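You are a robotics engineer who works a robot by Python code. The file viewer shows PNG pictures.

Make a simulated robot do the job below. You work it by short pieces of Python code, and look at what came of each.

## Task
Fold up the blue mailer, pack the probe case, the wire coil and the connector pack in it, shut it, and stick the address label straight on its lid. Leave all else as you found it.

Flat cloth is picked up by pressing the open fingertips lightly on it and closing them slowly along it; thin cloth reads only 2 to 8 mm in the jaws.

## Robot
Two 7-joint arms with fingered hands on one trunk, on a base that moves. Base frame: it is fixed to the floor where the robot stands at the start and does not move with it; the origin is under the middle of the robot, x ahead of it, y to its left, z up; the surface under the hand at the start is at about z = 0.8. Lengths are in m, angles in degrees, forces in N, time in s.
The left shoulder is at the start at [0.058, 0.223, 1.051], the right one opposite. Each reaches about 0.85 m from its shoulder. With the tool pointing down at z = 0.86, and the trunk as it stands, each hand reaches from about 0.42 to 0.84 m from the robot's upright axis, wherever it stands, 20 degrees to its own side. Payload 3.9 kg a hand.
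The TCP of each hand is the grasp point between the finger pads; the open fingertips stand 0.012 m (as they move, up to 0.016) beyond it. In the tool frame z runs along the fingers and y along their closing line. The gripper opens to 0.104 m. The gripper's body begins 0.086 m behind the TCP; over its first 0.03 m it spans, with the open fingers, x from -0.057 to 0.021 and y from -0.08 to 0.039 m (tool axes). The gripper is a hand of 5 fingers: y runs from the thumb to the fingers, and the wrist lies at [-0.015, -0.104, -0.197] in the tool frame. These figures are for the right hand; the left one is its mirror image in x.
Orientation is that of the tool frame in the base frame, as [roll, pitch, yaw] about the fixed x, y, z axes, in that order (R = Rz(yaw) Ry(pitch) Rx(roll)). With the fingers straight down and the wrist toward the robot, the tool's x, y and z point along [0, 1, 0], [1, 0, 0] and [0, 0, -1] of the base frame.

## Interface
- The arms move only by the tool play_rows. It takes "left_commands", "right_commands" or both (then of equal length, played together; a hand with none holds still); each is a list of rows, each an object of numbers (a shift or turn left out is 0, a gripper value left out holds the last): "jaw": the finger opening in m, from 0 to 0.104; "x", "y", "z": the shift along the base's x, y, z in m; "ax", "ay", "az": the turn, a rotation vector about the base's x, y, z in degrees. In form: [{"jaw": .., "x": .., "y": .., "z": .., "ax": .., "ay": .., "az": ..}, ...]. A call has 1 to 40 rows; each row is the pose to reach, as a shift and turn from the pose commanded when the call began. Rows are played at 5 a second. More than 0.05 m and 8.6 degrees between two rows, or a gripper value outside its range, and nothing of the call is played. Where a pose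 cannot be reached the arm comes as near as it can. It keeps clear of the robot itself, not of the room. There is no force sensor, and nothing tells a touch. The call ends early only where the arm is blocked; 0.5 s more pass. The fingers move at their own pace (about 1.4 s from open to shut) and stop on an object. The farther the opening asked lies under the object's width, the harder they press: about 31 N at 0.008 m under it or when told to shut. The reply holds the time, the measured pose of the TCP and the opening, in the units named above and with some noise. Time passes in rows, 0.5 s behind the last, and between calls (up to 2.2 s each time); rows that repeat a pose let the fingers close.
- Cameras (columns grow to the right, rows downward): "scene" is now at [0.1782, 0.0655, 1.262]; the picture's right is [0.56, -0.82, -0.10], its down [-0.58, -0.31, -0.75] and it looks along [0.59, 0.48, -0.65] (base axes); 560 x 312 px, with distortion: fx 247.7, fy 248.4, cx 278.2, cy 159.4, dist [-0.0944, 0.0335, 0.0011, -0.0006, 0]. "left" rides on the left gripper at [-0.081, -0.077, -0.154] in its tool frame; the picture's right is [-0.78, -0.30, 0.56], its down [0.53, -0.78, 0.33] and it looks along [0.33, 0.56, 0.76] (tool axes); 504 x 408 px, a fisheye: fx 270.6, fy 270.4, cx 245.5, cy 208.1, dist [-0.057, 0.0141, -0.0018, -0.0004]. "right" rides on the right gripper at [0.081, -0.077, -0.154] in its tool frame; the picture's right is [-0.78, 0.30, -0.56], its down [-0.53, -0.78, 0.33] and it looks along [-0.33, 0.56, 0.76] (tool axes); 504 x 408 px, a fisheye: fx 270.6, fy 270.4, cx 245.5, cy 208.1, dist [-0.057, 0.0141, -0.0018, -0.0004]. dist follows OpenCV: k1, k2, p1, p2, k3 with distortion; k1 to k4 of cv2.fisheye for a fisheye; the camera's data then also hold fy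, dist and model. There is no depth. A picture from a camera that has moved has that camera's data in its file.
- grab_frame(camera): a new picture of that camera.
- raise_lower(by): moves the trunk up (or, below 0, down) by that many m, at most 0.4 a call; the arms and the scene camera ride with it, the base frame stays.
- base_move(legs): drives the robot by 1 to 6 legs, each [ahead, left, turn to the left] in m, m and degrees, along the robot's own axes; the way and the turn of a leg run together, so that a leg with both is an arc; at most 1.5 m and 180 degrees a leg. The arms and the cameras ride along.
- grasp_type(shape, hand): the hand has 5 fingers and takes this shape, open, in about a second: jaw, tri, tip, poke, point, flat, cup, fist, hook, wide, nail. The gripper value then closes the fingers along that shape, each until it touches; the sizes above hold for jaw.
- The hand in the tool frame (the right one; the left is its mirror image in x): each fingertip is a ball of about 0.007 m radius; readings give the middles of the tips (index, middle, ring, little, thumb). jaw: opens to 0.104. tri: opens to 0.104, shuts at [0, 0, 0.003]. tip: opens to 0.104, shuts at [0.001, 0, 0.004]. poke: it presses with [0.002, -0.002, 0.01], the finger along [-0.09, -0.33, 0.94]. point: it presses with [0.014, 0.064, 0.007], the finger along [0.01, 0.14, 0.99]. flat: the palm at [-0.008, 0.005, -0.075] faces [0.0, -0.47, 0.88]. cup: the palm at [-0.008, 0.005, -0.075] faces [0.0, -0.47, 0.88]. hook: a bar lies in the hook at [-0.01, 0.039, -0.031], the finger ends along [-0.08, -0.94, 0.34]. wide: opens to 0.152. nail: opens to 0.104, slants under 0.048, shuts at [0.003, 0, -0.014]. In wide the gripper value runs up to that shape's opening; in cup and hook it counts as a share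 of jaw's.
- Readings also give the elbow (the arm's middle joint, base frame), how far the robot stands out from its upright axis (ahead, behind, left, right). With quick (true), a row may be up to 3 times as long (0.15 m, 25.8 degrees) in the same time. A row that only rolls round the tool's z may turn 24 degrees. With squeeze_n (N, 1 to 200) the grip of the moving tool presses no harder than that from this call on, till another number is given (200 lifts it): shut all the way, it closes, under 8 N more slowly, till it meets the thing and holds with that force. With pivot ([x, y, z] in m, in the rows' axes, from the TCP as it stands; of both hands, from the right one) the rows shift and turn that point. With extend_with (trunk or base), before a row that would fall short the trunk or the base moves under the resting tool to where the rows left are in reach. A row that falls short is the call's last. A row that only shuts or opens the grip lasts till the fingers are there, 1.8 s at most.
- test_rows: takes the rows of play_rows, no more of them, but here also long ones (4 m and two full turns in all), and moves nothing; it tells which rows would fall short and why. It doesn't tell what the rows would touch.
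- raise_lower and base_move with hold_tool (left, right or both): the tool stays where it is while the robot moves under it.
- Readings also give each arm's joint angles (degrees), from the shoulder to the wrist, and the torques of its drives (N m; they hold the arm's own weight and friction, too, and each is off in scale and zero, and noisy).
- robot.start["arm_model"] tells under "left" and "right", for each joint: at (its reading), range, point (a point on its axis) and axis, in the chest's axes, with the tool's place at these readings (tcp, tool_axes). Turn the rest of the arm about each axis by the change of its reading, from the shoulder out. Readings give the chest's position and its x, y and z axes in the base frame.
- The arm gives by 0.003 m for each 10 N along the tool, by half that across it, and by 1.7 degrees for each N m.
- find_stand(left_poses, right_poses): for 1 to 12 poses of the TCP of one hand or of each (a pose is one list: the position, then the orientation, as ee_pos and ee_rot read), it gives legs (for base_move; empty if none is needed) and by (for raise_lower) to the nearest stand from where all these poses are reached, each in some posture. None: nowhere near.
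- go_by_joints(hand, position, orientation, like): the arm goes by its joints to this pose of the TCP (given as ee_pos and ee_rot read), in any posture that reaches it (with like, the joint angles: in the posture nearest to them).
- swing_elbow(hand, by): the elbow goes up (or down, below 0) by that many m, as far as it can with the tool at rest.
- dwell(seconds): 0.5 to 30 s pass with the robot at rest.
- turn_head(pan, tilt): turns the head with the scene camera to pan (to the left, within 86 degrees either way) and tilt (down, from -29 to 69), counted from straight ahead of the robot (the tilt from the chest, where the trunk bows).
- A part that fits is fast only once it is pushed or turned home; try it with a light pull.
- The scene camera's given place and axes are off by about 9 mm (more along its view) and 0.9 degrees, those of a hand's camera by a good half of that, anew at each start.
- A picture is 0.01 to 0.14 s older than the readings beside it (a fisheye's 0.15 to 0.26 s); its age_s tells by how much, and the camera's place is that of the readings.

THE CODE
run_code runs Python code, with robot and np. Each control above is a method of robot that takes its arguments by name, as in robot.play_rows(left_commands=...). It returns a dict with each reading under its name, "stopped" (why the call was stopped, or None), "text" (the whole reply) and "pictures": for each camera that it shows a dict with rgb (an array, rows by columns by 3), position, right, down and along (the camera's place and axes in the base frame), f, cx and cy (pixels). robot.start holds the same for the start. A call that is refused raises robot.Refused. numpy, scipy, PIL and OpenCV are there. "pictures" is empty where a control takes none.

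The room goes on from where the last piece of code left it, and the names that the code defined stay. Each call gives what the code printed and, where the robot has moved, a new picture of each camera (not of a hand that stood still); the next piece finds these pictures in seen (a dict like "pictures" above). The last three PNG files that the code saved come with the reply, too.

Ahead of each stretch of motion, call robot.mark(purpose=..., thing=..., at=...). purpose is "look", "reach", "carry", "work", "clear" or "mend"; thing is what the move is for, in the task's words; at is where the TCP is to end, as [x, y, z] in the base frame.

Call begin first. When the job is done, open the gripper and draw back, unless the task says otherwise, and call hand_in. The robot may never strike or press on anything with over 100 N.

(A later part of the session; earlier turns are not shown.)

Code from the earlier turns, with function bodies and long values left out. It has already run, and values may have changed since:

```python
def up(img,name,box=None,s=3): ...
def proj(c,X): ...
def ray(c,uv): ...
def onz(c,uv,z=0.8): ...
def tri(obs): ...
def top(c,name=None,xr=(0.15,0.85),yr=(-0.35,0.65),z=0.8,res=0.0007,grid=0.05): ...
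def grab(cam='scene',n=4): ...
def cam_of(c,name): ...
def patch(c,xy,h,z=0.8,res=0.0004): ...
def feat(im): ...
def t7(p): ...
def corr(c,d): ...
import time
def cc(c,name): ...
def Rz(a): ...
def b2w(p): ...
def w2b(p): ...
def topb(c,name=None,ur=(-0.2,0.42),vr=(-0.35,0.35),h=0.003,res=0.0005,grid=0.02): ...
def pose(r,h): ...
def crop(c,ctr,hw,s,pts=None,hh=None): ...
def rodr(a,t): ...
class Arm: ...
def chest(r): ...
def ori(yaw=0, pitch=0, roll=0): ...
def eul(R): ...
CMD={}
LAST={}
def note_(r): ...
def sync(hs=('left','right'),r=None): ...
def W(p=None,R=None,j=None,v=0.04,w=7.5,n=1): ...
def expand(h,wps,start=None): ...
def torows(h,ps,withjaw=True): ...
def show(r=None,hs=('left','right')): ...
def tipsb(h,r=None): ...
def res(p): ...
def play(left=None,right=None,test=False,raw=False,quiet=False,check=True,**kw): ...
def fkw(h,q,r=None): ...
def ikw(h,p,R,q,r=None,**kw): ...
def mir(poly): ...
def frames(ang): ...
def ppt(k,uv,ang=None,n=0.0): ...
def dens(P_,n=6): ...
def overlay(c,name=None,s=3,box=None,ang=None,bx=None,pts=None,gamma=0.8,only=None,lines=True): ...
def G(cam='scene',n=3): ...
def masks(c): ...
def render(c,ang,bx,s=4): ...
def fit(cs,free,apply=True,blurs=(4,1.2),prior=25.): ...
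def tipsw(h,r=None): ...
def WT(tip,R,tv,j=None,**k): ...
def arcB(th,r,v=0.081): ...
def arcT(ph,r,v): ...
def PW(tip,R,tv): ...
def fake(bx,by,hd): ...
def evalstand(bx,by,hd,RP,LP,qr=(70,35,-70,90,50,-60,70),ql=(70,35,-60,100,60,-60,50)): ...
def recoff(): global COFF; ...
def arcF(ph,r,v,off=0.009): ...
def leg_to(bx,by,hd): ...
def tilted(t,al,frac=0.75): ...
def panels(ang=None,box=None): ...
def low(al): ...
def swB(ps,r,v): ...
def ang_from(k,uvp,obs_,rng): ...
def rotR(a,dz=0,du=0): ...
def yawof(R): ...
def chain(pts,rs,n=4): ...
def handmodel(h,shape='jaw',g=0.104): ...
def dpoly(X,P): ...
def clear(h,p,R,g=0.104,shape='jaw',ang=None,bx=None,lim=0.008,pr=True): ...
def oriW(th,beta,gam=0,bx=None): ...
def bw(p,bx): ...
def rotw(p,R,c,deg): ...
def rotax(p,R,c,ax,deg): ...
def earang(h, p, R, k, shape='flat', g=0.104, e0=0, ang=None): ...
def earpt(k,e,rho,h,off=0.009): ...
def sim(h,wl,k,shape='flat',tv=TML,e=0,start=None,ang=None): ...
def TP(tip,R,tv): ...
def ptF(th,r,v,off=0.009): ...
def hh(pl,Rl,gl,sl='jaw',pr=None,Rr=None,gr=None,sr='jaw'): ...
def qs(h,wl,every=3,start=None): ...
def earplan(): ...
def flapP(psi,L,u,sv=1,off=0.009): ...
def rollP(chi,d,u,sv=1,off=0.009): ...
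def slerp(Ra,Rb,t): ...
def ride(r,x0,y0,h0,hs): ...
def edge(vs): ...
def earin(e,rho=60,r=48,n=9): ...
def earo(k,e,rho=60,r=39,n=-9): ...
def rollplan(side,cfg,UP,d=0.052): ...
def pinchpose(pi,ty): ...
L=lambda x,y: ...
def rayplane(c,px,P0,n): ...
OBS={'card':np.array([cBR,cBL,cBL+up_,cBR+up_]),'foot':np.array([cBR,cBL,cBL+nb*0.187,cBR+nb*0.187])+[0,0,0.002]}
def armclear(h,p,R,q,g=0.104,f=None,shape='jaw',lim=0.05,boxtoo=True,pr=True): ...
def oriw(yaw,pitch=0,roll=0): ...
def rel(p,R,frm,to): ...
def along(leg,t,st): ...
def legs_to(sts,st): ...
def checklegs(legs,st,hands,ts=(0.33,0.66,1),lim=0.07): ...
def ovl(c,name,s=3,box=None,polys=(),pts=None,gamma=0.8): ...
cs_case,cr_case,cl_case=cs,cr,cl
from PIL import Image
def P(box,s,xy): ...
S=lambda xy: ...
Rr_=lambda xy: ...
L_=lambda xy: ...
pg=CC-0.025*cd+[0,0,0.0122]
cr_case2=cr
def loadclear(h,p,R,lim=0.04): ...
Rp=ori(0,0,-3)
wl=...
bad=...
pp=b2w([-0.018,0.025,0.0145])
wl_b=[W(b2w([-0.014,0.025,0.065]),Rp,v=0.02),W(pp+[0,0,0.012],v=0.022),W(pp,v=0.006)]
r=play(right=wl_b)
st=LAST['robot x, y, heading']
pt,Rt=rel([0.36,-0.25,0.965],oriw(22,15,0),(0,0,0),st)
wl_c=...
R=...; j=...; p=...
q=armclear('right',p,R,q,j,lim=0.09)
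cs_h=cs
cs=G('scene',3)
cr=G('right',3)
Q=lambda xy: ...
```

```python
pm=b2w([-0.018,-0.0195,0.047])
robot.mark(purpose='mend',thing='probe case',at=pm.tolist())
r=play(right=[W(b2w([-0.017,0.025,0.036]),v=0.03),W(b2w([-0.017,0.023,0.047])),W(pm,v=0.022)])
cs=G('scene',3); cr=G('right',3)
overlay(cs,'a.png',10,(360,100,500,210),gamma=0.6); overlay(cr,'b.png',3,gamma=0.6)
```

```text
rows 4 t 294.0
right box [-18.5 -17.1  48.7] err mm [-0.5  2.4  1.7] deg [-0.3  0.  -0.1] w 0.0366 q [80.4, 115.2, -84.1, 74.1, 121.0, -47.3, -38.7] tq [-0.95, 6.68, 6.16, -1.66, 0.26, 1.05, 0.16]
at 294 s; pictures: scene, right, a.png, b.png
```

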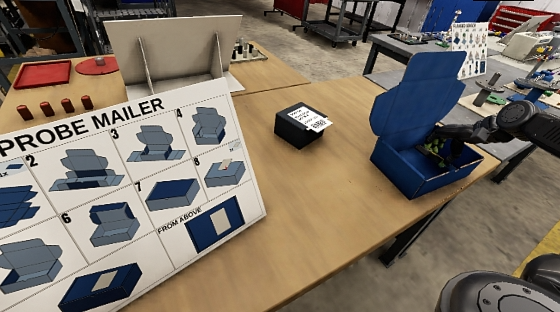

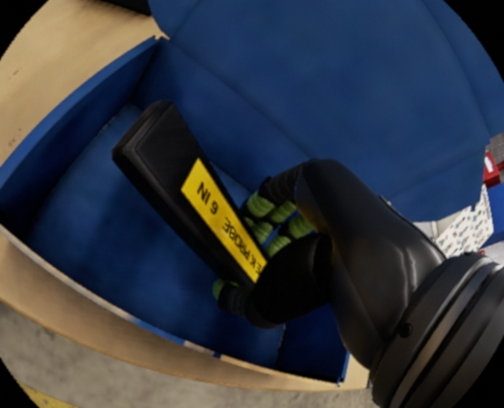

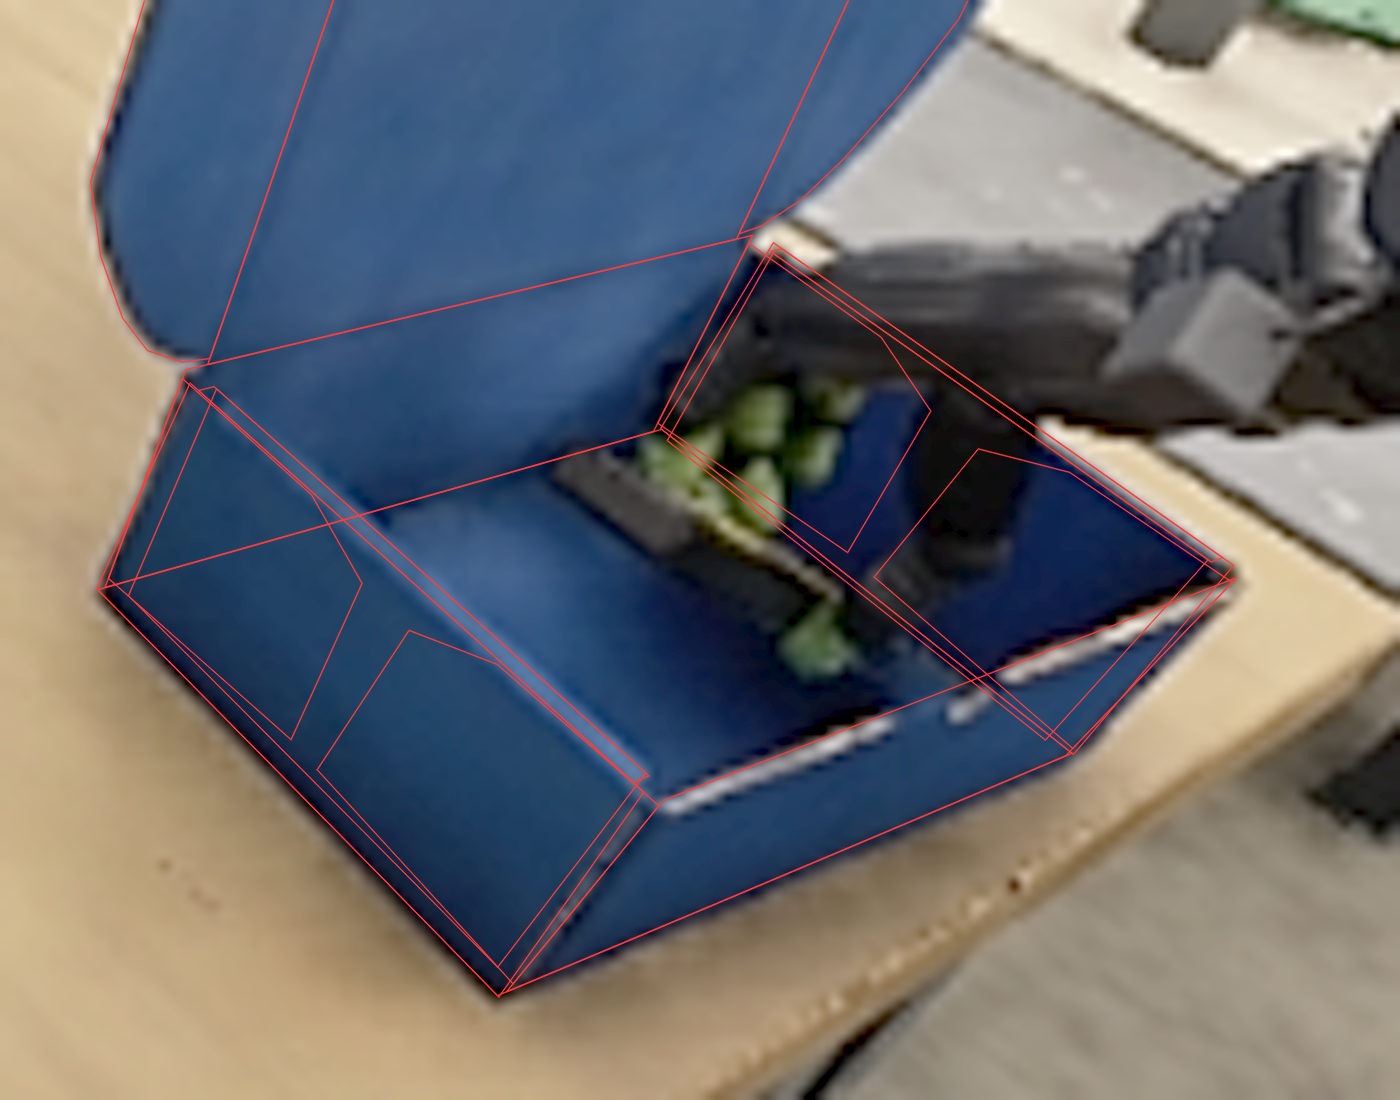

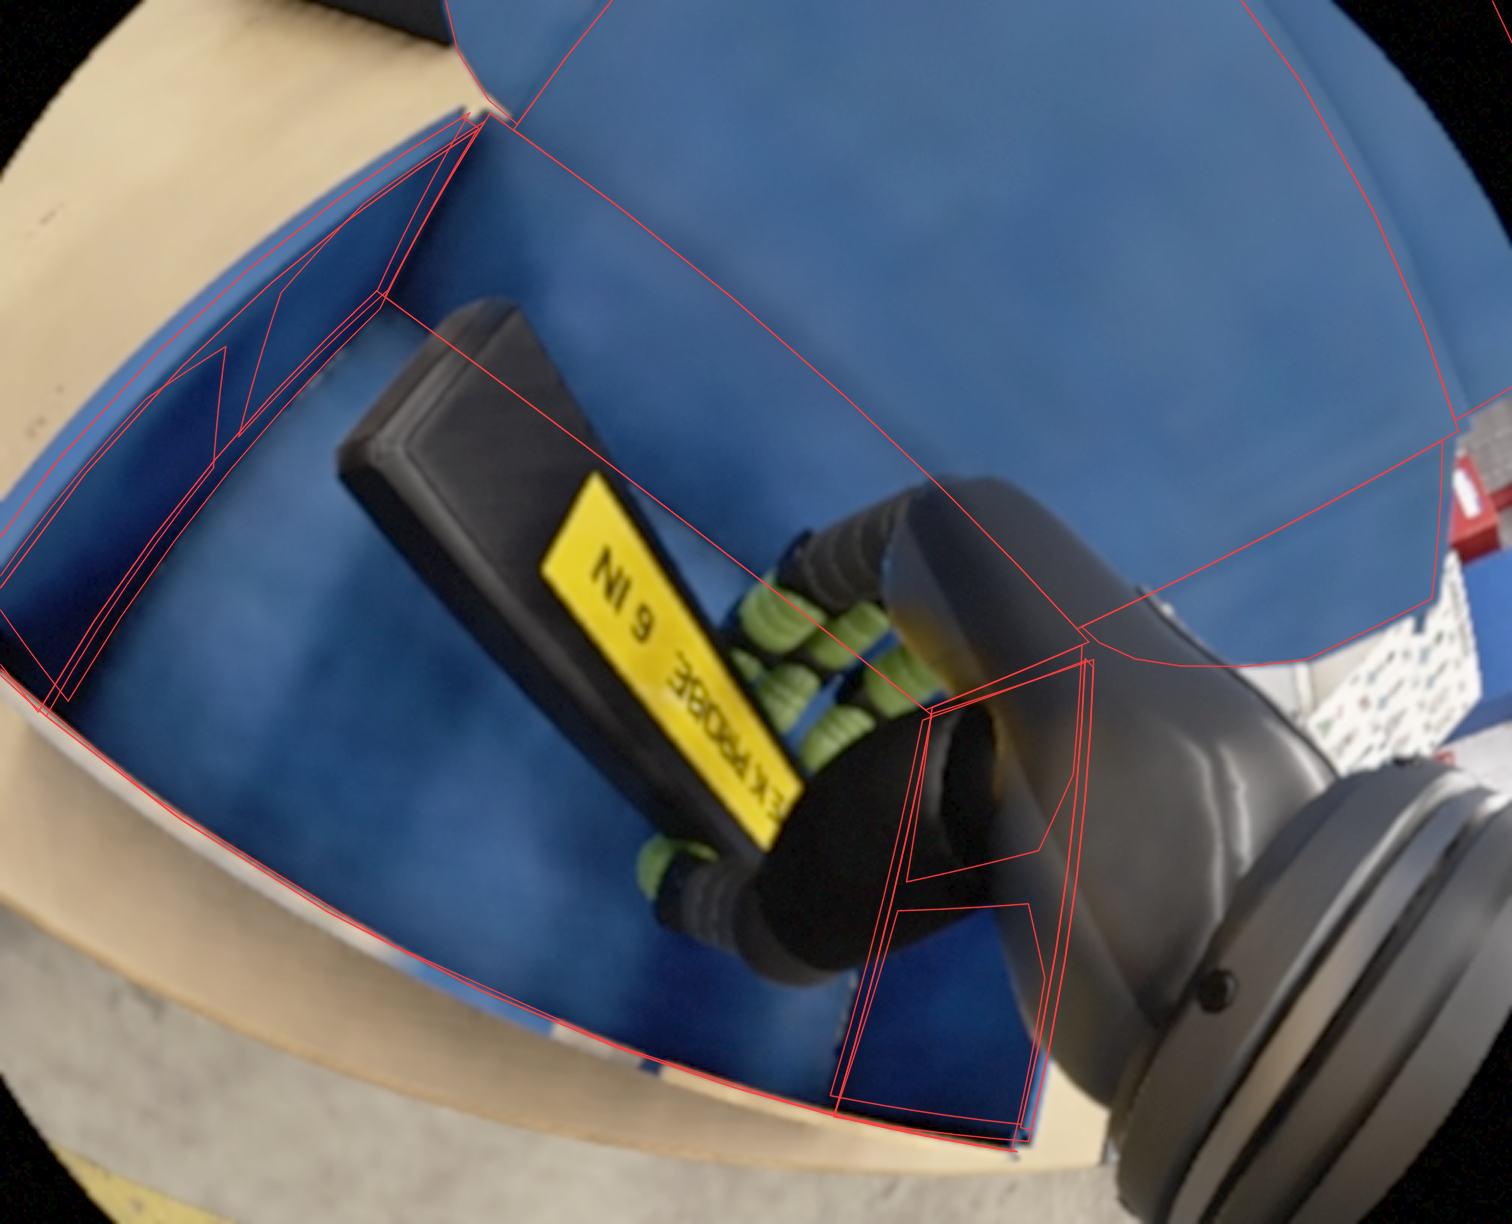

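```python
Q7=lambda xy:P((340,30),7,xy)
print([w2b(onz(cs_h,Q7(p),0.9008)[0]).round(4) for p in [(420,852),(505,900),(728,742),(775,775)]])
st=LAST['robot x, y, heading']
pp=b2w([-0.018,-0.0205,0.0148])
for hh_,pit,fw in ((0.95,10,0.40),(0.94,0,0.40),(0.95,5,0.42)):
    pt,Rt=rel([fw,-0.27,hh_],oriw(15,pit,0),(0,0,0),st)
    q=armclear('right',pt,Rt,np.array([70,100,-36,130,85,-51,20.]),0.05,lim=0.09)
pl,Rl,gl=CMD['left']; print(rel(pl,Rl,st,(0,0,0))[0], LAST['stands out'])
```

```text
[array([0.0003, 0.1445, 0.1008]), array([-0.0304,  0.1327,  0.1008]), array([ 0.0108, -0.0512,  0.1008]), array([-0.0121, -0.0518,  0.1008])]
right [ 60.  87. -26. 144.  77. -72.  45.] e0.004 elbow [0.14 0.2  1.04] {'index': ('card', 0.067), 'middle': ('card', 0.064), 'ring': ('card', 0.066), 'little': ('card', 0.079)}
right [ 85.  80. -50. 139.  82. -83.  43.] e0.000 elbow [0.18 0.22 1.03] {'index': ('card', 0.059), 'middle': ('card', 0.056), 'ring': ('card', 0.058), 'little': ('card', 0.069)}
right [ 80.  79. -45. 138.  78. -79.  43.] e0.000 elbow [0.18 0.22 1.03] {'index': ('card', 0.049), 'middle': ('card', 0.046), 'ring': ('card', 0.049), 'little': ('card', 0.062)}
[0.4704 0.2935 0.9434] [0.527, 0.413, 0.612, 0.831]
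at 294 s; pictures: none, as the robot has not moved
```

```python
robot.mark(purpose='carry',thing='probe case',at=pp.tolist())
r=play(right=[W(b2w([-0.018,-0.0205,0.036]),ori(0,0,-6),v=0.011),W(pp+[0,0,0.002],ori(0,0,-10),v=0.008)],squeeze_n=7)
cs=G('scene',2); cr=G('right',2)
overlay(cs,'a.png',10,(360,100,500,210),gamma=0.6); overlay(cr,'b.png',3,gamma=0.6); print(tipsb('right'))
```

```text
rows 5 t 295.6
right box [-18.1 -19.1  18.9] err mm [-0.1  1.4  2.1] deg [-0.3 -0.3  0. ] w 0.0382 q [77.8, 116.1, -88.6, 80.4, 115.3, -35.6, -35.5] tq [-0.83, 7.11, 5.41, -2.33, 0.27, 0.68, 0.21]
[[ 0.0099 -0.0148  0.014 ]
 [ 0.0109 -0.0303  0.0172]
 [ 0.0061 -0.0463  0.0248]
 [ 0.0064 -0.0594  0.0387]
 [-0.0428 -0.0192  0.0157]]
at 296 s; pictures: scene, right, a.png, b.png
```

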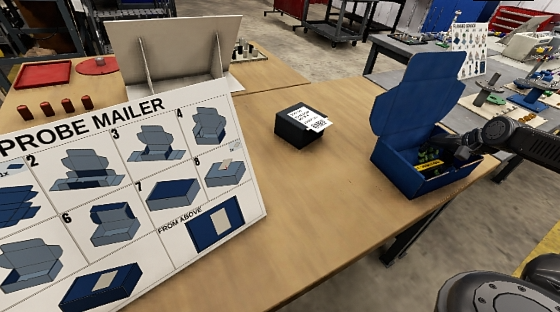

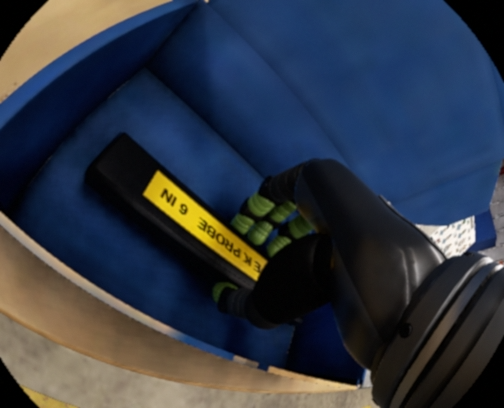

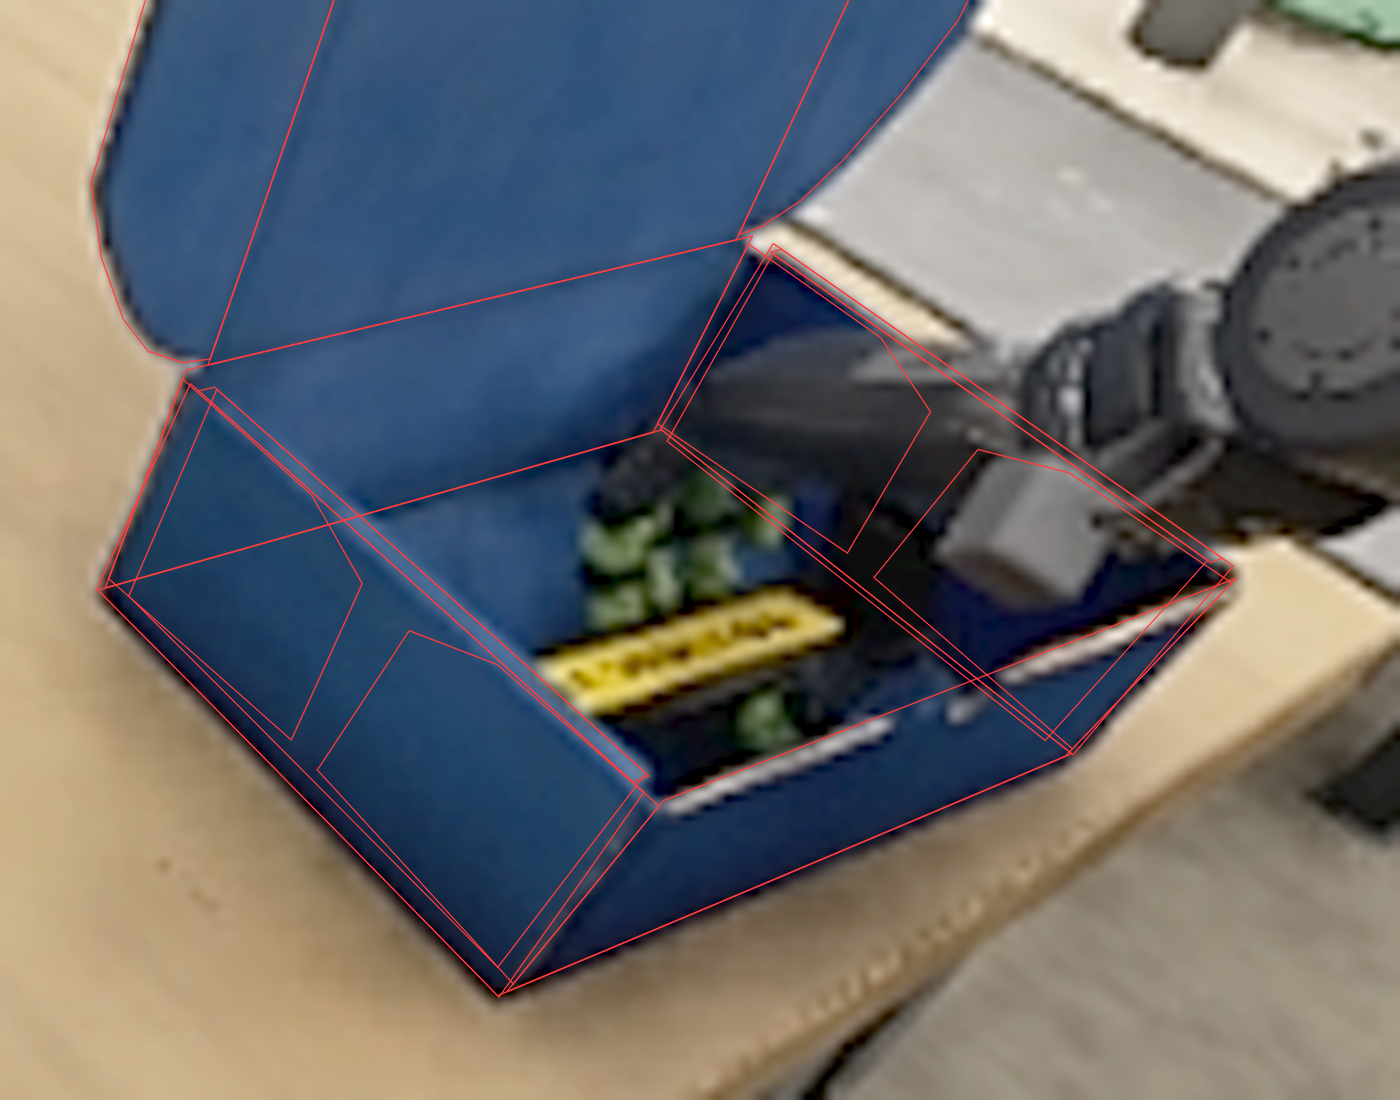

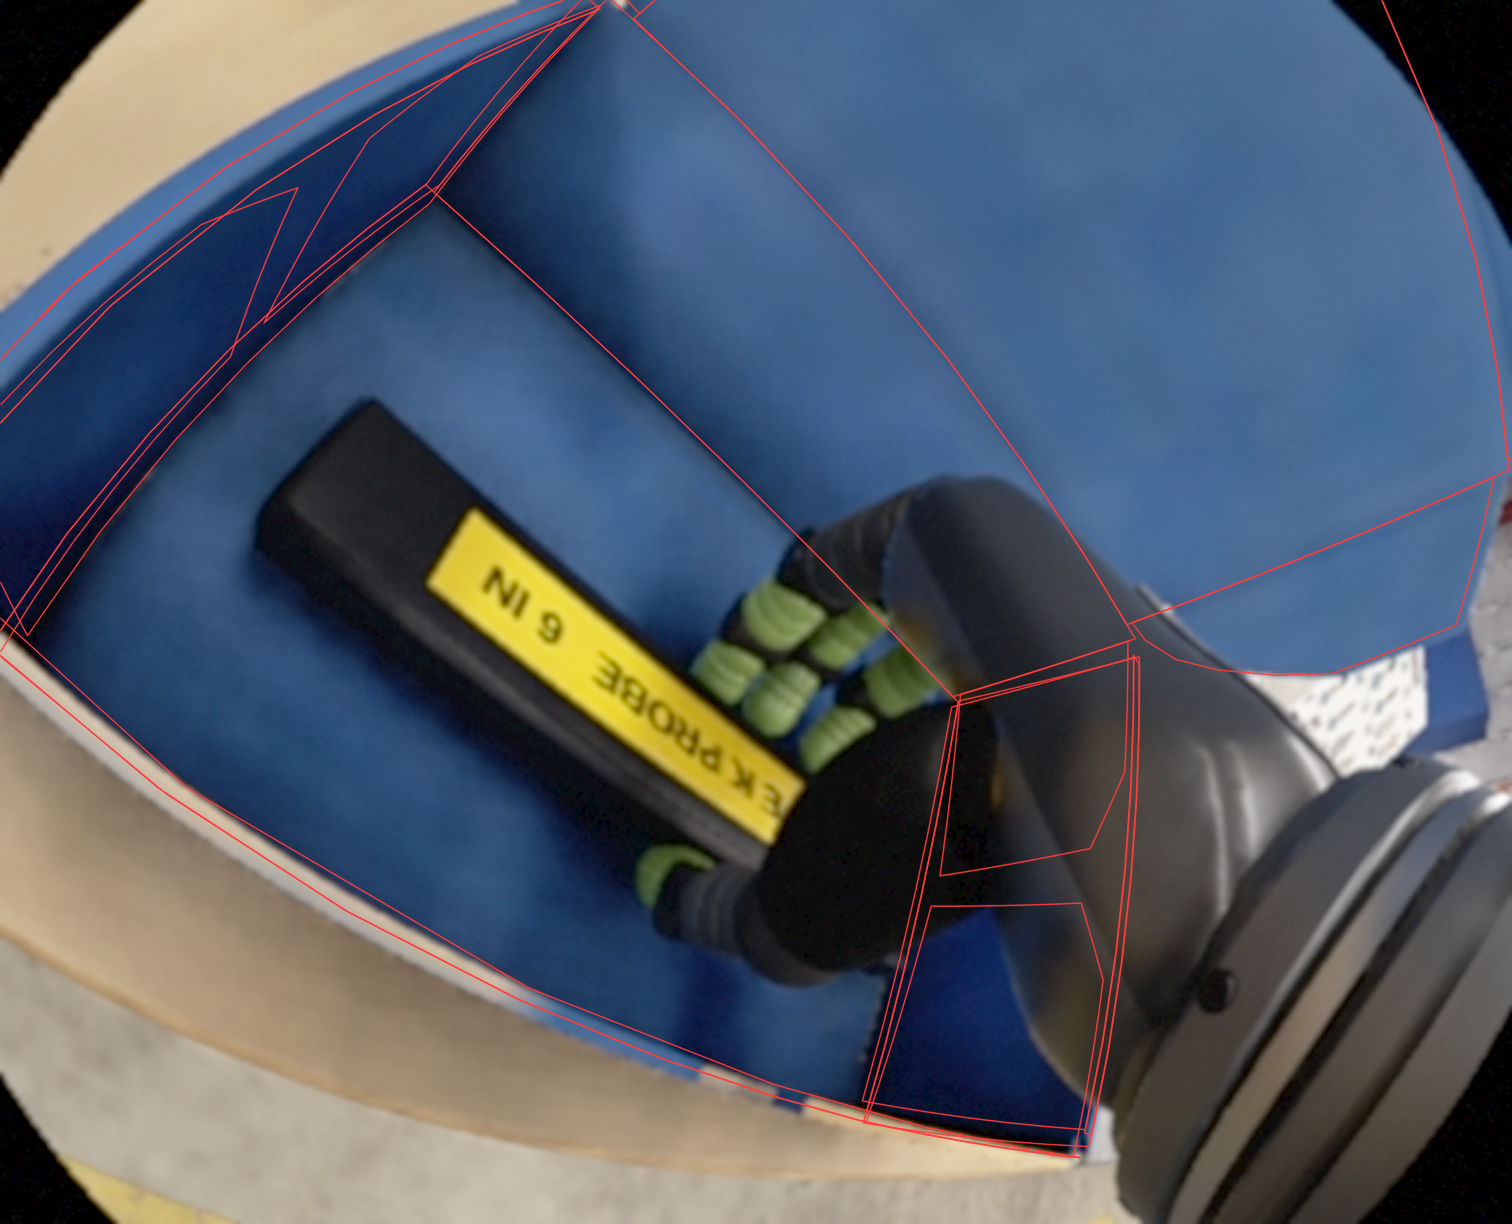

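```python
pt,Rt=rel([0.425,-0.31,0.95],oriw(10,5,0),(0,0,0),st)
robot.mark(purpose='clear',thing='probe case',at=pt.tolist())
wl_c=[W(pp),W(j=0.052),W(b2w([-0.014,-0.015,0.05]),ori(0,0,-6),v=0.02),W(b2w([-0.02,0.01,0.125]),ori(0,2,-2),v=0.04),W(b2w([-0.04,0.2,0.155]),oriw(12,5,0),v=0.045),W(pt,Rt,0.05,v=0.045)]
q=np.array(LAST['right_joint angles'])
for i,(p,R,j) in enumerate(expand('right',wl_c)): q=armclear('right',p,R,q,j,pr=(i%2==0 and i>5),lim=0.045)
r=play(right=wl_c,squeeze_n=20)
print(r['stands out'])
cs=G('scene',2)
overlay(cs,'a.png',10,(360,100,500,210),gamma=0.6,lines=False)
```

```text
right [ 91. 120. -72.  89. 106. -63. -22.] e0.000 elbow [-0.04  0.19  1.07] {}
right [ 92. 125. -70. 104. 106. -62. -15.] e0.000 elbow [-0.07  0.2   1.07] {}
right [ 93. 127. -67. 117. 105. -62.  -6.] e0.000 elbow [-0.08  0.2   1.07] {}
right [ 89. 122. -63. 126. 100. -60.   7.] e0.000 elbow [-0.05  0.2   1.08] {}
right [ 80. 113. -53. 133.  93. -59.  21.] e0.000 elbow [0.   0.19 1.09] {}
right [ 55. 101. -27. 136.  85. -63.  36.] e0.000 elbow [0.08 0.19 1.09] {}
rows 18 t 301.1
right box [ 23.7 463.6 149.6] err mm [ 0.7  0.6 -0.4] deg [ 0.2 -0.1 -0.3] w 0.0508 q [54.6, 84.8, -21.4, 136.3, 76.8, -76.2, 40.6] tq [5.95, 8.2, 4.31, -1.87, -0.49, 1.06, 0.12]
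[0.526, 0.413, 0.613, 0.625]
at 301 s; pictures: scene, right, a.png
```

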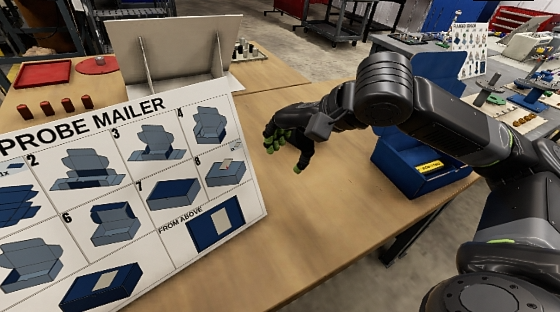

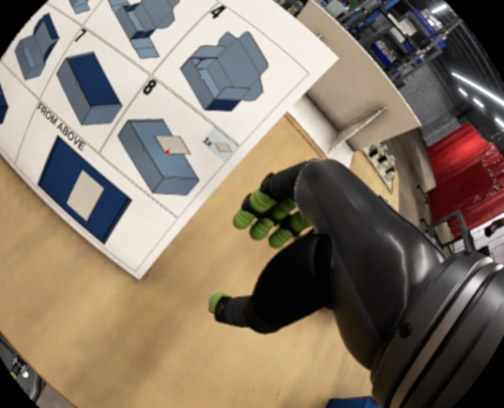

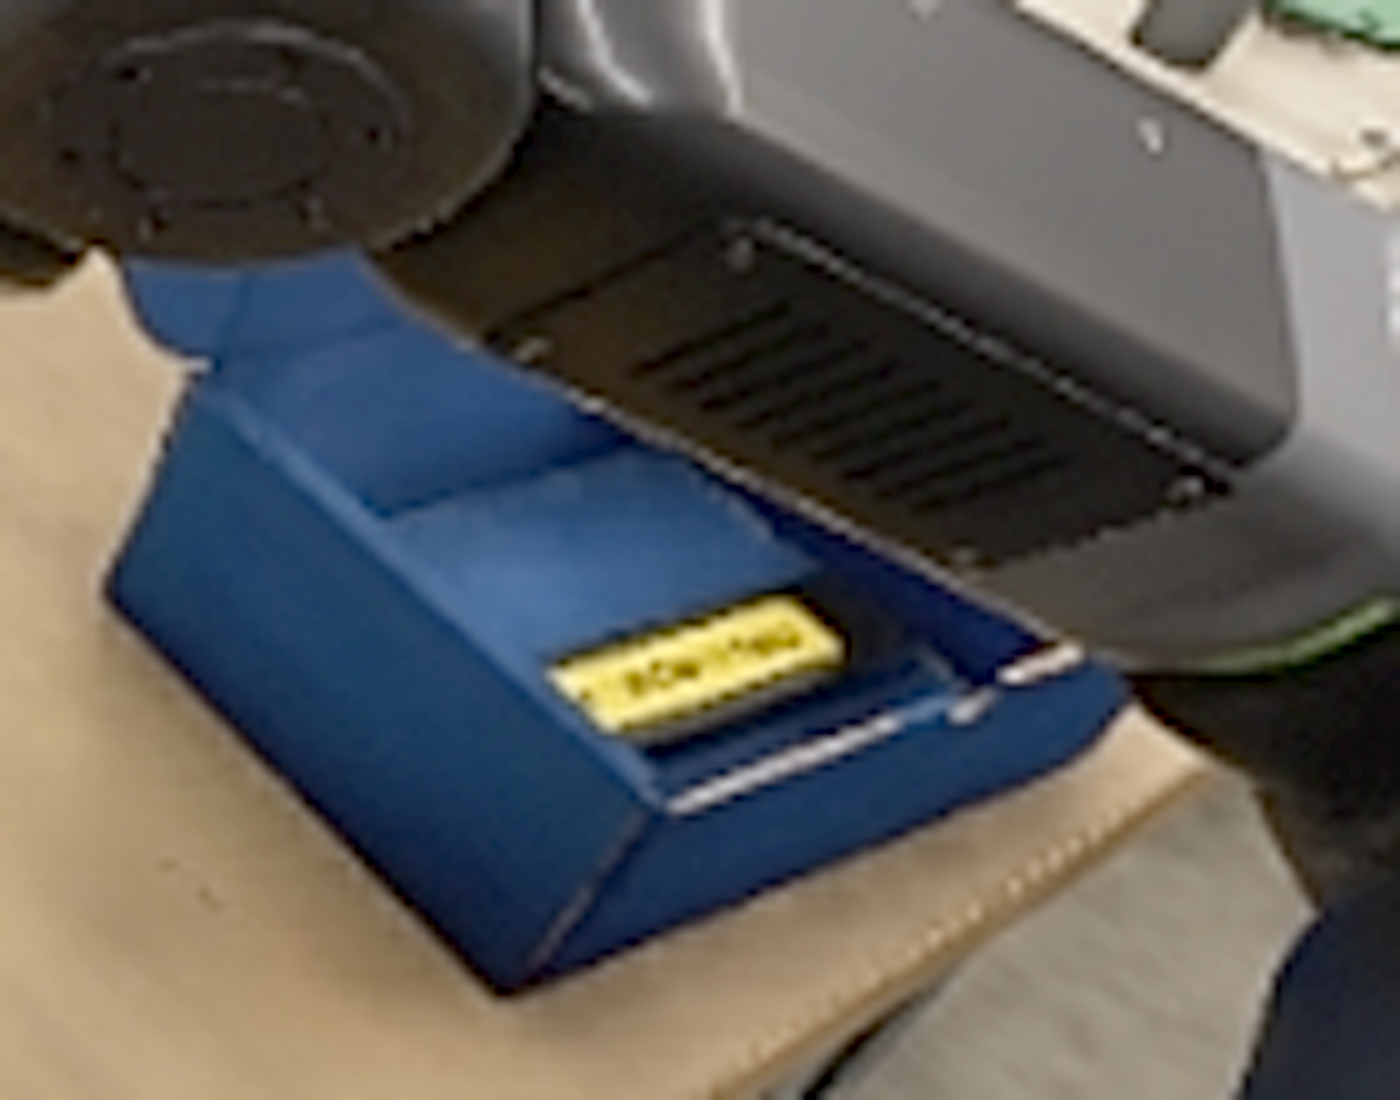

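```python
robot.mark(purpose='look',thing='way to the wire coil and the connector pack',at=CMD['right'][0].tolist())
r=note_(robot.turn_head(pan=58,tilt=36))
cs=G('scene',3); cs_way=cs
Image.fromarray(cs['rgb']).resize((1680,936),Image.LANCZOS).save('a.png')
top(cs,'b.png',xr=(-1.2,1.6),yr=(0.6,3.0),z=0.0,res=0.0025,grid=0.2)
```

```text
at 303 s; pictures: scene, a.png, b.png
```

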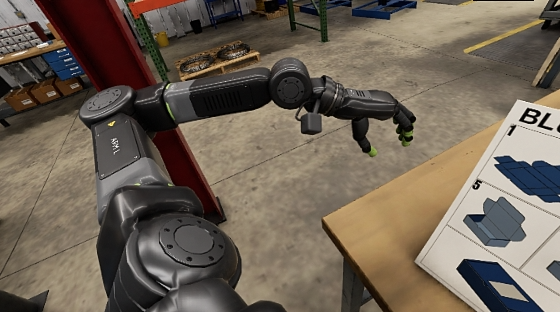

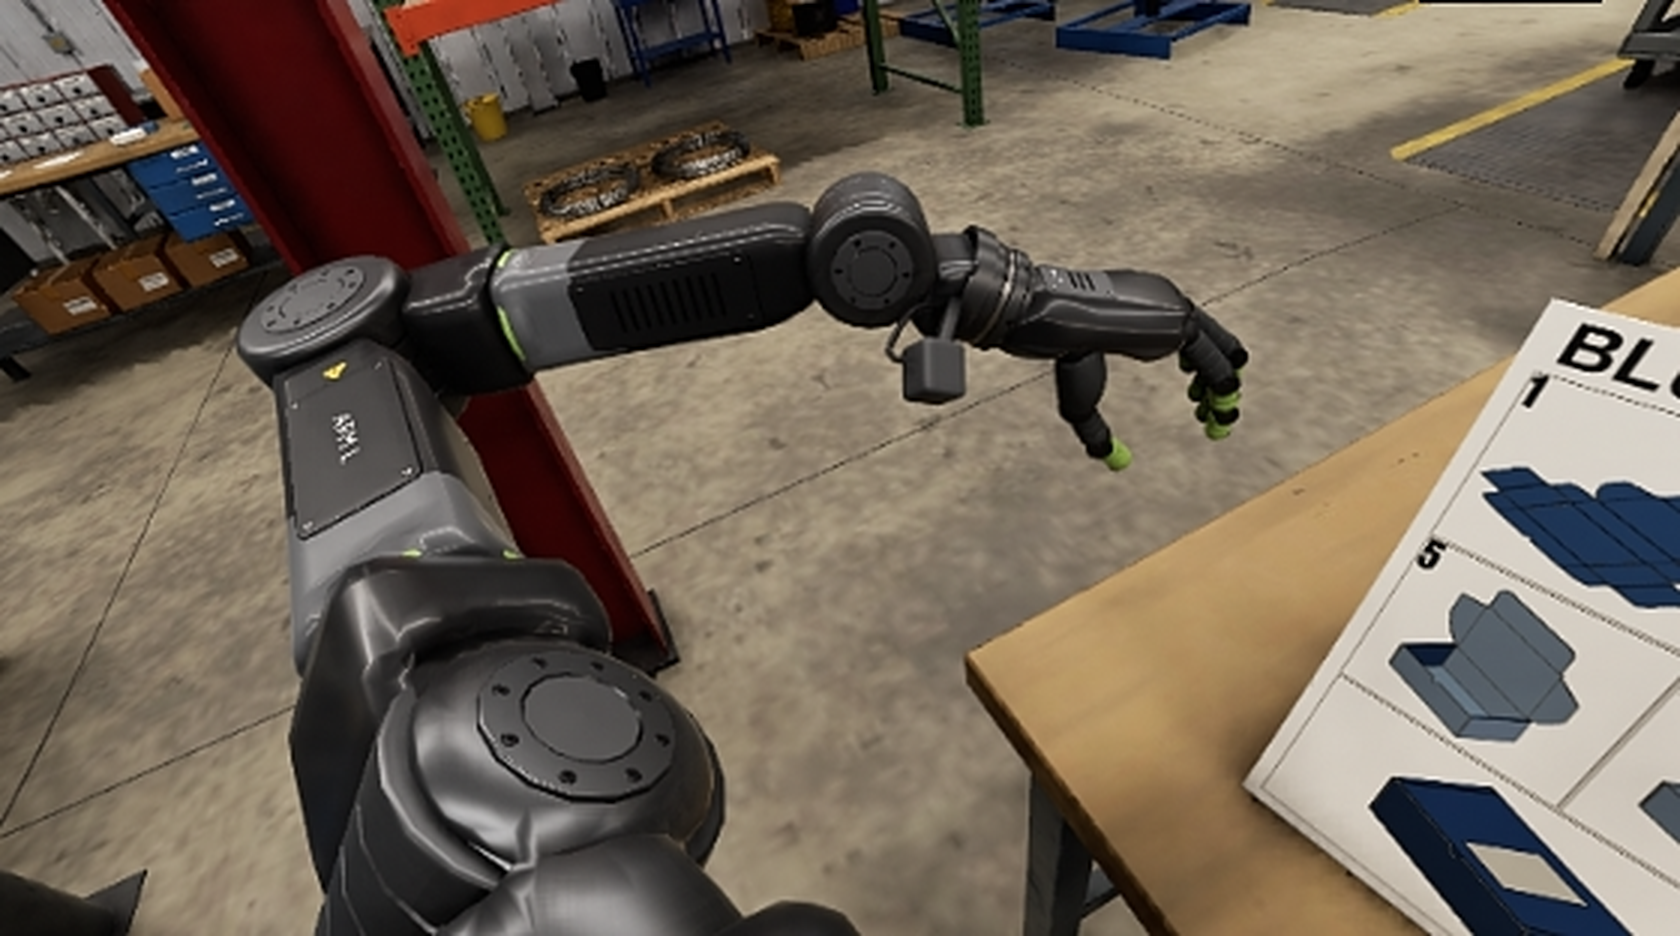

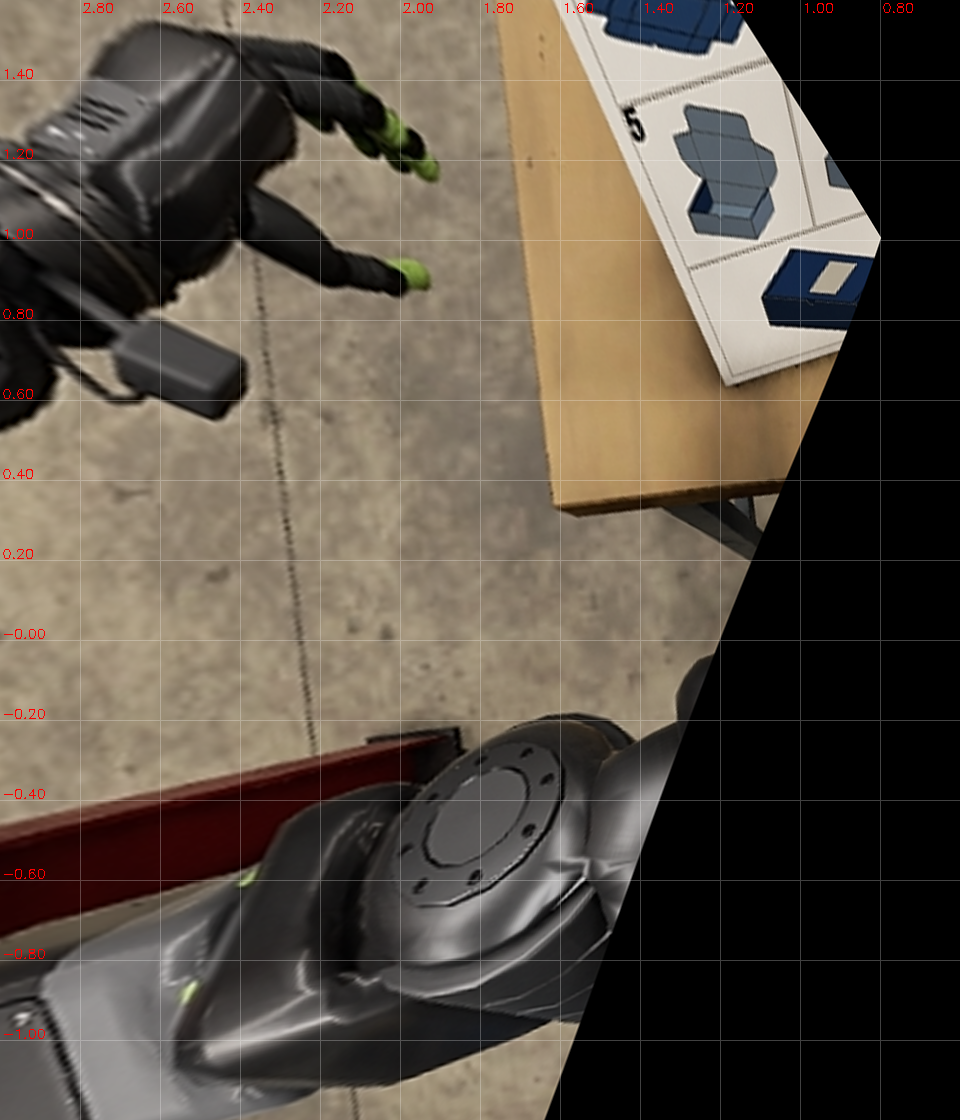

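```python
from scipy.optimize import minimize
Q=lambda xy:(xy[0]/3-0.5,xy[1]/3-0.5)
print('plate',[onz(cs,Q(p),0.0).round(3)[0] for p in [(678,660),(655,590),(665,655),(145,872)]],'corner',onz(cs,Q((966,655)),0.8).round(3),'card',onz(cs,Q((1245,787)),0.8).round(3))
TA=np.array([0.9937,0.112]); TB=np.array([0.112,-0.9937]); TC=np.array([0.134,1.102])
def tab(a,b): return TC+a*TA+b*TB
def bodyparts(load=None):
    st=LAST['robot x, y, heading']; out=[]
    for h in ('left','right'):
        p,R,g=CMD[h]; q,e,a,Ps=ikw(h,p,R,np.array(LAST[h+'_joint angles']),it=20)
        S_=[np.c_[S[:,:3]@R.T+p,S[:,3]] for k,S in handmodel(h,'jaw',g).items()]
        S_+=[chain([Ps[1],Ps[3]],[0.065,0.065],5),chain([Ps[3],Ps[5]],[0.065,0.05],7)]
        if load and h in load: S_.append(np.c_[load[h][:,:3]@R.T+p,load[h][:,3]])
        out+=S_
    S_=np.vstack(out); S_[:,:3]=(S_[:,:3]-[st[0],st[1],0])@Rz(np.radians(st[2])); return S_
def dbox(X,o,ax,ay,lx,ly):
    a=(X-o)@ax; b=(X-o)@ay
    da=np.maximum(-a,a-lx); db=np.maximum(-b,b-ly)
    return np.hypot(np.maximum(da,0),np.maximum(db,0))+np.minimum(np.maximum(da,db),0)
BASE=np.array([[0,0,0.29],[-0.26,0.1,0.15],[-0.26,-0.1,0.15]])
def standclear(s,BP,boxtoo=False):
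    M=Rz(np.radians(s[2])); X=BP[:,:3]@M.T+[s[0],s[1],0]; B=BASE[:,:2]@M[:2,:2].T+s[:2]
    o={}
    o['table']=(dbox(B,TC,TA,TB,0.8,1.4)-BASE[:,2]).min()
    col=lambda Y:dbox(Y,np.array([-0.22,1.85]),-TA,-TB,0.25,0.25)
    o['colbase']=(col(B)-BASE[:,2]).min(); o['colarm']=(col(X[:,:2])-BP[:,3]).min()+0.02
    o['card']=min((dpoly(X[:,:3],OBS[k])-BP[:,3]).min() for k in ('card','gus0','gus1'))
    return o
def pathclear(sts,st,BP,n=7,pr=False):
    s0=list(st); res={}
    for leg in legs_to(sts,st):
        for t in np.linspace(0,1,n+1)[1:]:
            s=np.array(along(leg,t,s0)); o=standclear(s,BP)
            for k,v in o.items(): res.setdefault(k,[]).append(v)
            if pr: print(s.round(2),{k:round(float(v),3) for k,v in o.items()})
        s0=along(leg,1,s0)
    return res
BP=bodyparts()[::2]; st=LAST['robot x, y, heading']
fin=[*tab(0.40,-0.43),-79]
def cost(x):
    sts=[x[0:3]*[1,1,100],x[3:6]*[1,1,100],fin]; res=pathclear(sts,st,BP,6)
    c=0
    for k,v in res.items():
        v=np.array(v); c+=(np.maximum(0,(0.09 if k!='table' else 0.07)-v)**2).sum()*100
    return c+0.05*sum(np.hypot(l[0],l[1])+abs(l[2])/300 for l in legs_to(sts,st))
t0=time.time()
o=minimize(cost,np.array([-0.22,1.1,-0.1,0.05,1.47,-0.55]),method='Nelder-Mead',options=dict(maxfev=500,xatol=0.003,fatol=1e-4))
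print(o.x,o.fun,time.time()-t0)
sts=[o.x[0:3]*[1,1,100],o.x[3:6]*[1,1,100],fin]
_=pathclear(sts,st,bodyparts(),6,True); print(legs_to(sts,st))
```

```text
plate [array([-0.22 ,  1.859,  0.   ]), array([-0.24,  2.08,  0.  ]), array([-0.245,  1.885,  0.   ]), array([-1.353,  1.817,  0.   ])] corner [[0.135 1.113 0.8  ]] card [[0.246 0.954 0.8  ]]
[-0.6225  0.5618  0.0952  0.0658  1.4534 -0.5068] 0.12796522197830112 16.615846872329712
[-0.19  0.69 13.34] {'table': 0.074, 'colbase': 0.867, 'colarm': 0.564, 'card': 0.12}
[-0.27  0.66 12.57] {'table': 0.163, 'colbase': 0.885, 'colarm': 0.582, 'card': 0.166}
[-0.36  0.64 11.81] {'table': 0.253, 'colbase': 0.902, 'colarm': 0.599, 'card': 0.224}
[-0.45  0.61 11.05] {'table': 0.342, 'colbase': 0.923, 'colarm': 0.621, 'card': 0.289}
[-0.53  0.59 10.29] {'table': 0.432, 'colbase': 0.949, 'colarm': 0.651, 'card': 0.359}
[-0.62  0.56  9.52] {'table': 0.522, 'colbase': 0.98, 'colarm': 0.689, 'card': 0.435}
[-0.58  0.75 -0.51] {'table': 0.458, 'colbase': 0.784, 'colarm': 0.482, 'card': 0.353}
[ -0.5    0.93 -10.54] {'table': 0.363, 'colbase': 0.598, 'colarm': 0.334, 'card': 0.292}
[ -0.4    1.1  -20.58] {'table': 0.242, 'colbase': 0.404, 'colarm': 0.233, 'card': 0.251}
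[ -0.27   1.24 -30.61] {'table': 0.134, 'colbase': 0.21, 'colarm': 0.295, 'card': 0.232}
[ -0.11   1.36 -40.64] {'table': 0.067, 'colbase': 0.087, 'colarm': 0.43, 'card': 0.246}
[  0.07   1.45 -50.68] {'table': 0.068, 'colbase': 0.088, 'colarm': 0.548, 'card': 0.182}
[  0.13   1.49 -55.4 ] {'table': 0.094, 'colbase': 0.088, 'colarm': 0.546, 'card': 0.158}
[  0.2    1.52 -60.12] {'table': 0.115, 'colbase': 0.106, 'colarm': 0.528, 'card': 0.137}
[  0.27   1.54 -64.84] {'table': 0.13, 'colbase': 0.159, 'colarm': 0.524, 'card': 0.118}
[  0.34   1.56 -69.56] {'table': 0.139, 'colbase': 0.233, 'colarm': 0.521, 'card': 0.104}
[  0.41   1.57 -74.28] {'table': 0.143, 'colbase': 0.317, 'colarm': 0.508, 'card': 0.093}
[  0.48   1.57 -79.  ] {'table': 0.14, 'colbase': 0.407, 'colarm': 0.486, 'card': 0.086}
[[-0.5437922669601952, -0.0466944080334006, -4.576863639782301], [0.3467055604452357, 1.1277190520747726, -60.200713754705426], [0.06896695831039465, 0.433673101986061, -28.322422605512273]]
at 303 s; pictures: none, as the robot has not moved
```

```python
TC=np.array([0.135,1.110])
fin=[*tab(0.40,-0.42),-79]
sts=[[-0.225,1.06,-12],[0.045,1.46,-55],fin]
_=pathclear(sts,st,bodyparts(),6,True); print(legs_to(sts,st))
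# coil and pack from the right-hand frame at the case grasp
print(onz(cr_case2,Q((1070,260)),0.808),onz(cr_case2,Q((1125,435)),0.822))
print(tri([(cr_case2,Q((1070,260))),(cl_case,L_((340,910)))]),tri([(cr_case2,Q((1128,435))),(cl_case,L_((750,215)))]))
f=fake(*fin)
armclear('right',np.array([0.594,1.044,0.812]),oriw(-40,0,0),np.array(LAST['right_joint angles']),0.1,f,lim=0.1)
armclear('left',np.array([0.659,0.861,0.818]),oriw(-116,0,0),np.array(LAST['left_joint angles']),0.07,f,lim=0.1)
```

```text
[-0.13  0.77  9.75] {'table': 0.013, 'colbase': 0.792, 'colarm': 0.491, 'card': 0.08}
[-0.16  0.83  5.4 ] {'table': 0.034, 'colbase': 0.735, 'colarm': 0.438, 'card': 0.112}
[-0.18  0.88  1.05] {'table': 0.05, 'colbase': 0.676, 'colarm': 0.39, 'card': 0.142}
[-0.2   0.94 -3.3 ] {'table': 0.063, 'colbase': 0.616, 'colarm': 0.346, 'card': 0.169}
[-0.22  1.   -7.65] {'table': 0.07, 'colbase': 0.539, 'colarm': 0.308, 'card': 0.194}
[ -0.22   1.06 -12.  ] {'table': 0.073, 'colbase': 0.46, 'colarm': 0.281, 'card': 0.217}
[ -0.2    1.14 -19.17] {'table': 0.048, 'colbase': 0.356, 'colarm': 0.299, 'card': 0.229}
[ -0.17   1.21 -26.33] {'table': 0.032, 'colbase': 0.262, 'colarm': 0.353, 'card': 0.233}
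[ -0.13   1.29 -33.5 ] {'table': 0.026, 'colbase': 0.178, 'colarm': 0.417, 'card': 0.236}
[ -0.08   1.35 -40.67] {'table': 0.031, 'colbase': 0.103, 'colarm': 0.462, 'card': 0.241}
[ -0.02   1.41 -47.83] {'table': 0.047, 'colbase': 0.057, 'colarm': 0.496, 'card': 0.24}
[  0.04   1.46 -55.  ] {'table': 0.071, 'colbase': 0.081, 'colarm': 0.541, 'card': 0.231}
[  0.11   1.49 -59.  ] {'table': 0.091, 'colbase': 0.07, 'colarm': 0.524, 'card': 0.2}
[  0.19   1.52 -63.  ] {'table': 0.11, 'colbase': 0.097, 'colarm': 0.511, 'card': 0.17}
[  0.26   1.54 -67.  ] {'table': 0.123, 'colbase': 0.156, 'colarm': 0.511, 'card': 0.143}
[  0.33   1.56 -71.  ] {'table': 0.13, 'colbase': 0.233, 'colarm': 0.512, 'card': 0.119}
[  0.41   1.57 -75.  ] {'table': 0.133, 'colbase': 0.319, 'colarm': 0.503, 'card': 0.098}
[  0.49   1.57 -79.  ] {'table': 0.13, 'colbase': 0.409, 'colarm': 0.488, 'card': 0.083}
[[-0.11986017559381544, 0.3464226305260759, -26.1], [0.004478748616746698, 0.49409140311298705, -43.0], [0.06936129369016635, 0.452550482073568, -24.0]]
[[0.5984 1.0343 0.808 ]] [[0.6652 0.8227 0.822 ]]
(array([0.5998, 1.0439, 0.8049]), [0.0009388754765383185, 0.0009388754765382774]) (array([0.6793, 0.8526, 0.8145]), [0.00032885477580770617, 0.0003288547758076662])
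right [ 85.  26. -79. 103.  56. -68.  39.] e0.000 elbow [0.21 1.14 0.97] {'fore': ('card', 0.069)}
left [ 87.  11. -66.  48.  69. -60.  -4.] e0.000 elbow [0.81 1.23 0.99] {}
at 303 s; pictures: none, as the robot has not moved
```

```python
sts=[[-0.245,1.08,-13],[0.03,1.455,-52],fin]
res=pathclear(sts,st,bodyparts(),6); print({k:round(float(min(v)),3) for k,v in res.items()})
robot.mark(purpose='reach',thing='wire coil and connector pack',at=rel(*CMD['right'][:2],st,fin)[0].tolist())
r=note_(robot.base_move(legs=legs_to(sts,st))); print(r['stopped'],r['robot x, y, heading'],r['text'][:200]); sync()
if not r['stopped']:
    r=note_(robot.turn_head(pan=2,tilt=44))
cs=G('scene',3); cr=G('right',2); cl=G('left',2)
Image.fromarray(cs['rgb']).resize((1680,936),Image.LANCZOS).save('a.png')
top(cs,'b.png',xr=(0.45,0.85),yr=(0.75,1.2),z=0.81,res=0.0004,grid=0.05)
```

```text
{'table': 0.017, 'colbase': 0.053, 'colarm': 0.261, 'card': 0.083}
None [0.4864, 1.5573, -79.7] time: 311.1
left_ee_pos: [0.8621, 1.1523, 0.9402]
left_ee_rot: [158.0, -0.1, -24.7]
left_grip_width: 0.0442
left_shape: jaw
left_fingertips: [[-0.0059, 0.0304, 0.0046], [0.0107, 0.0299, 0.0037], [0.02
at 313 s; pictures: scene, right, left, a.png, b.png
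```

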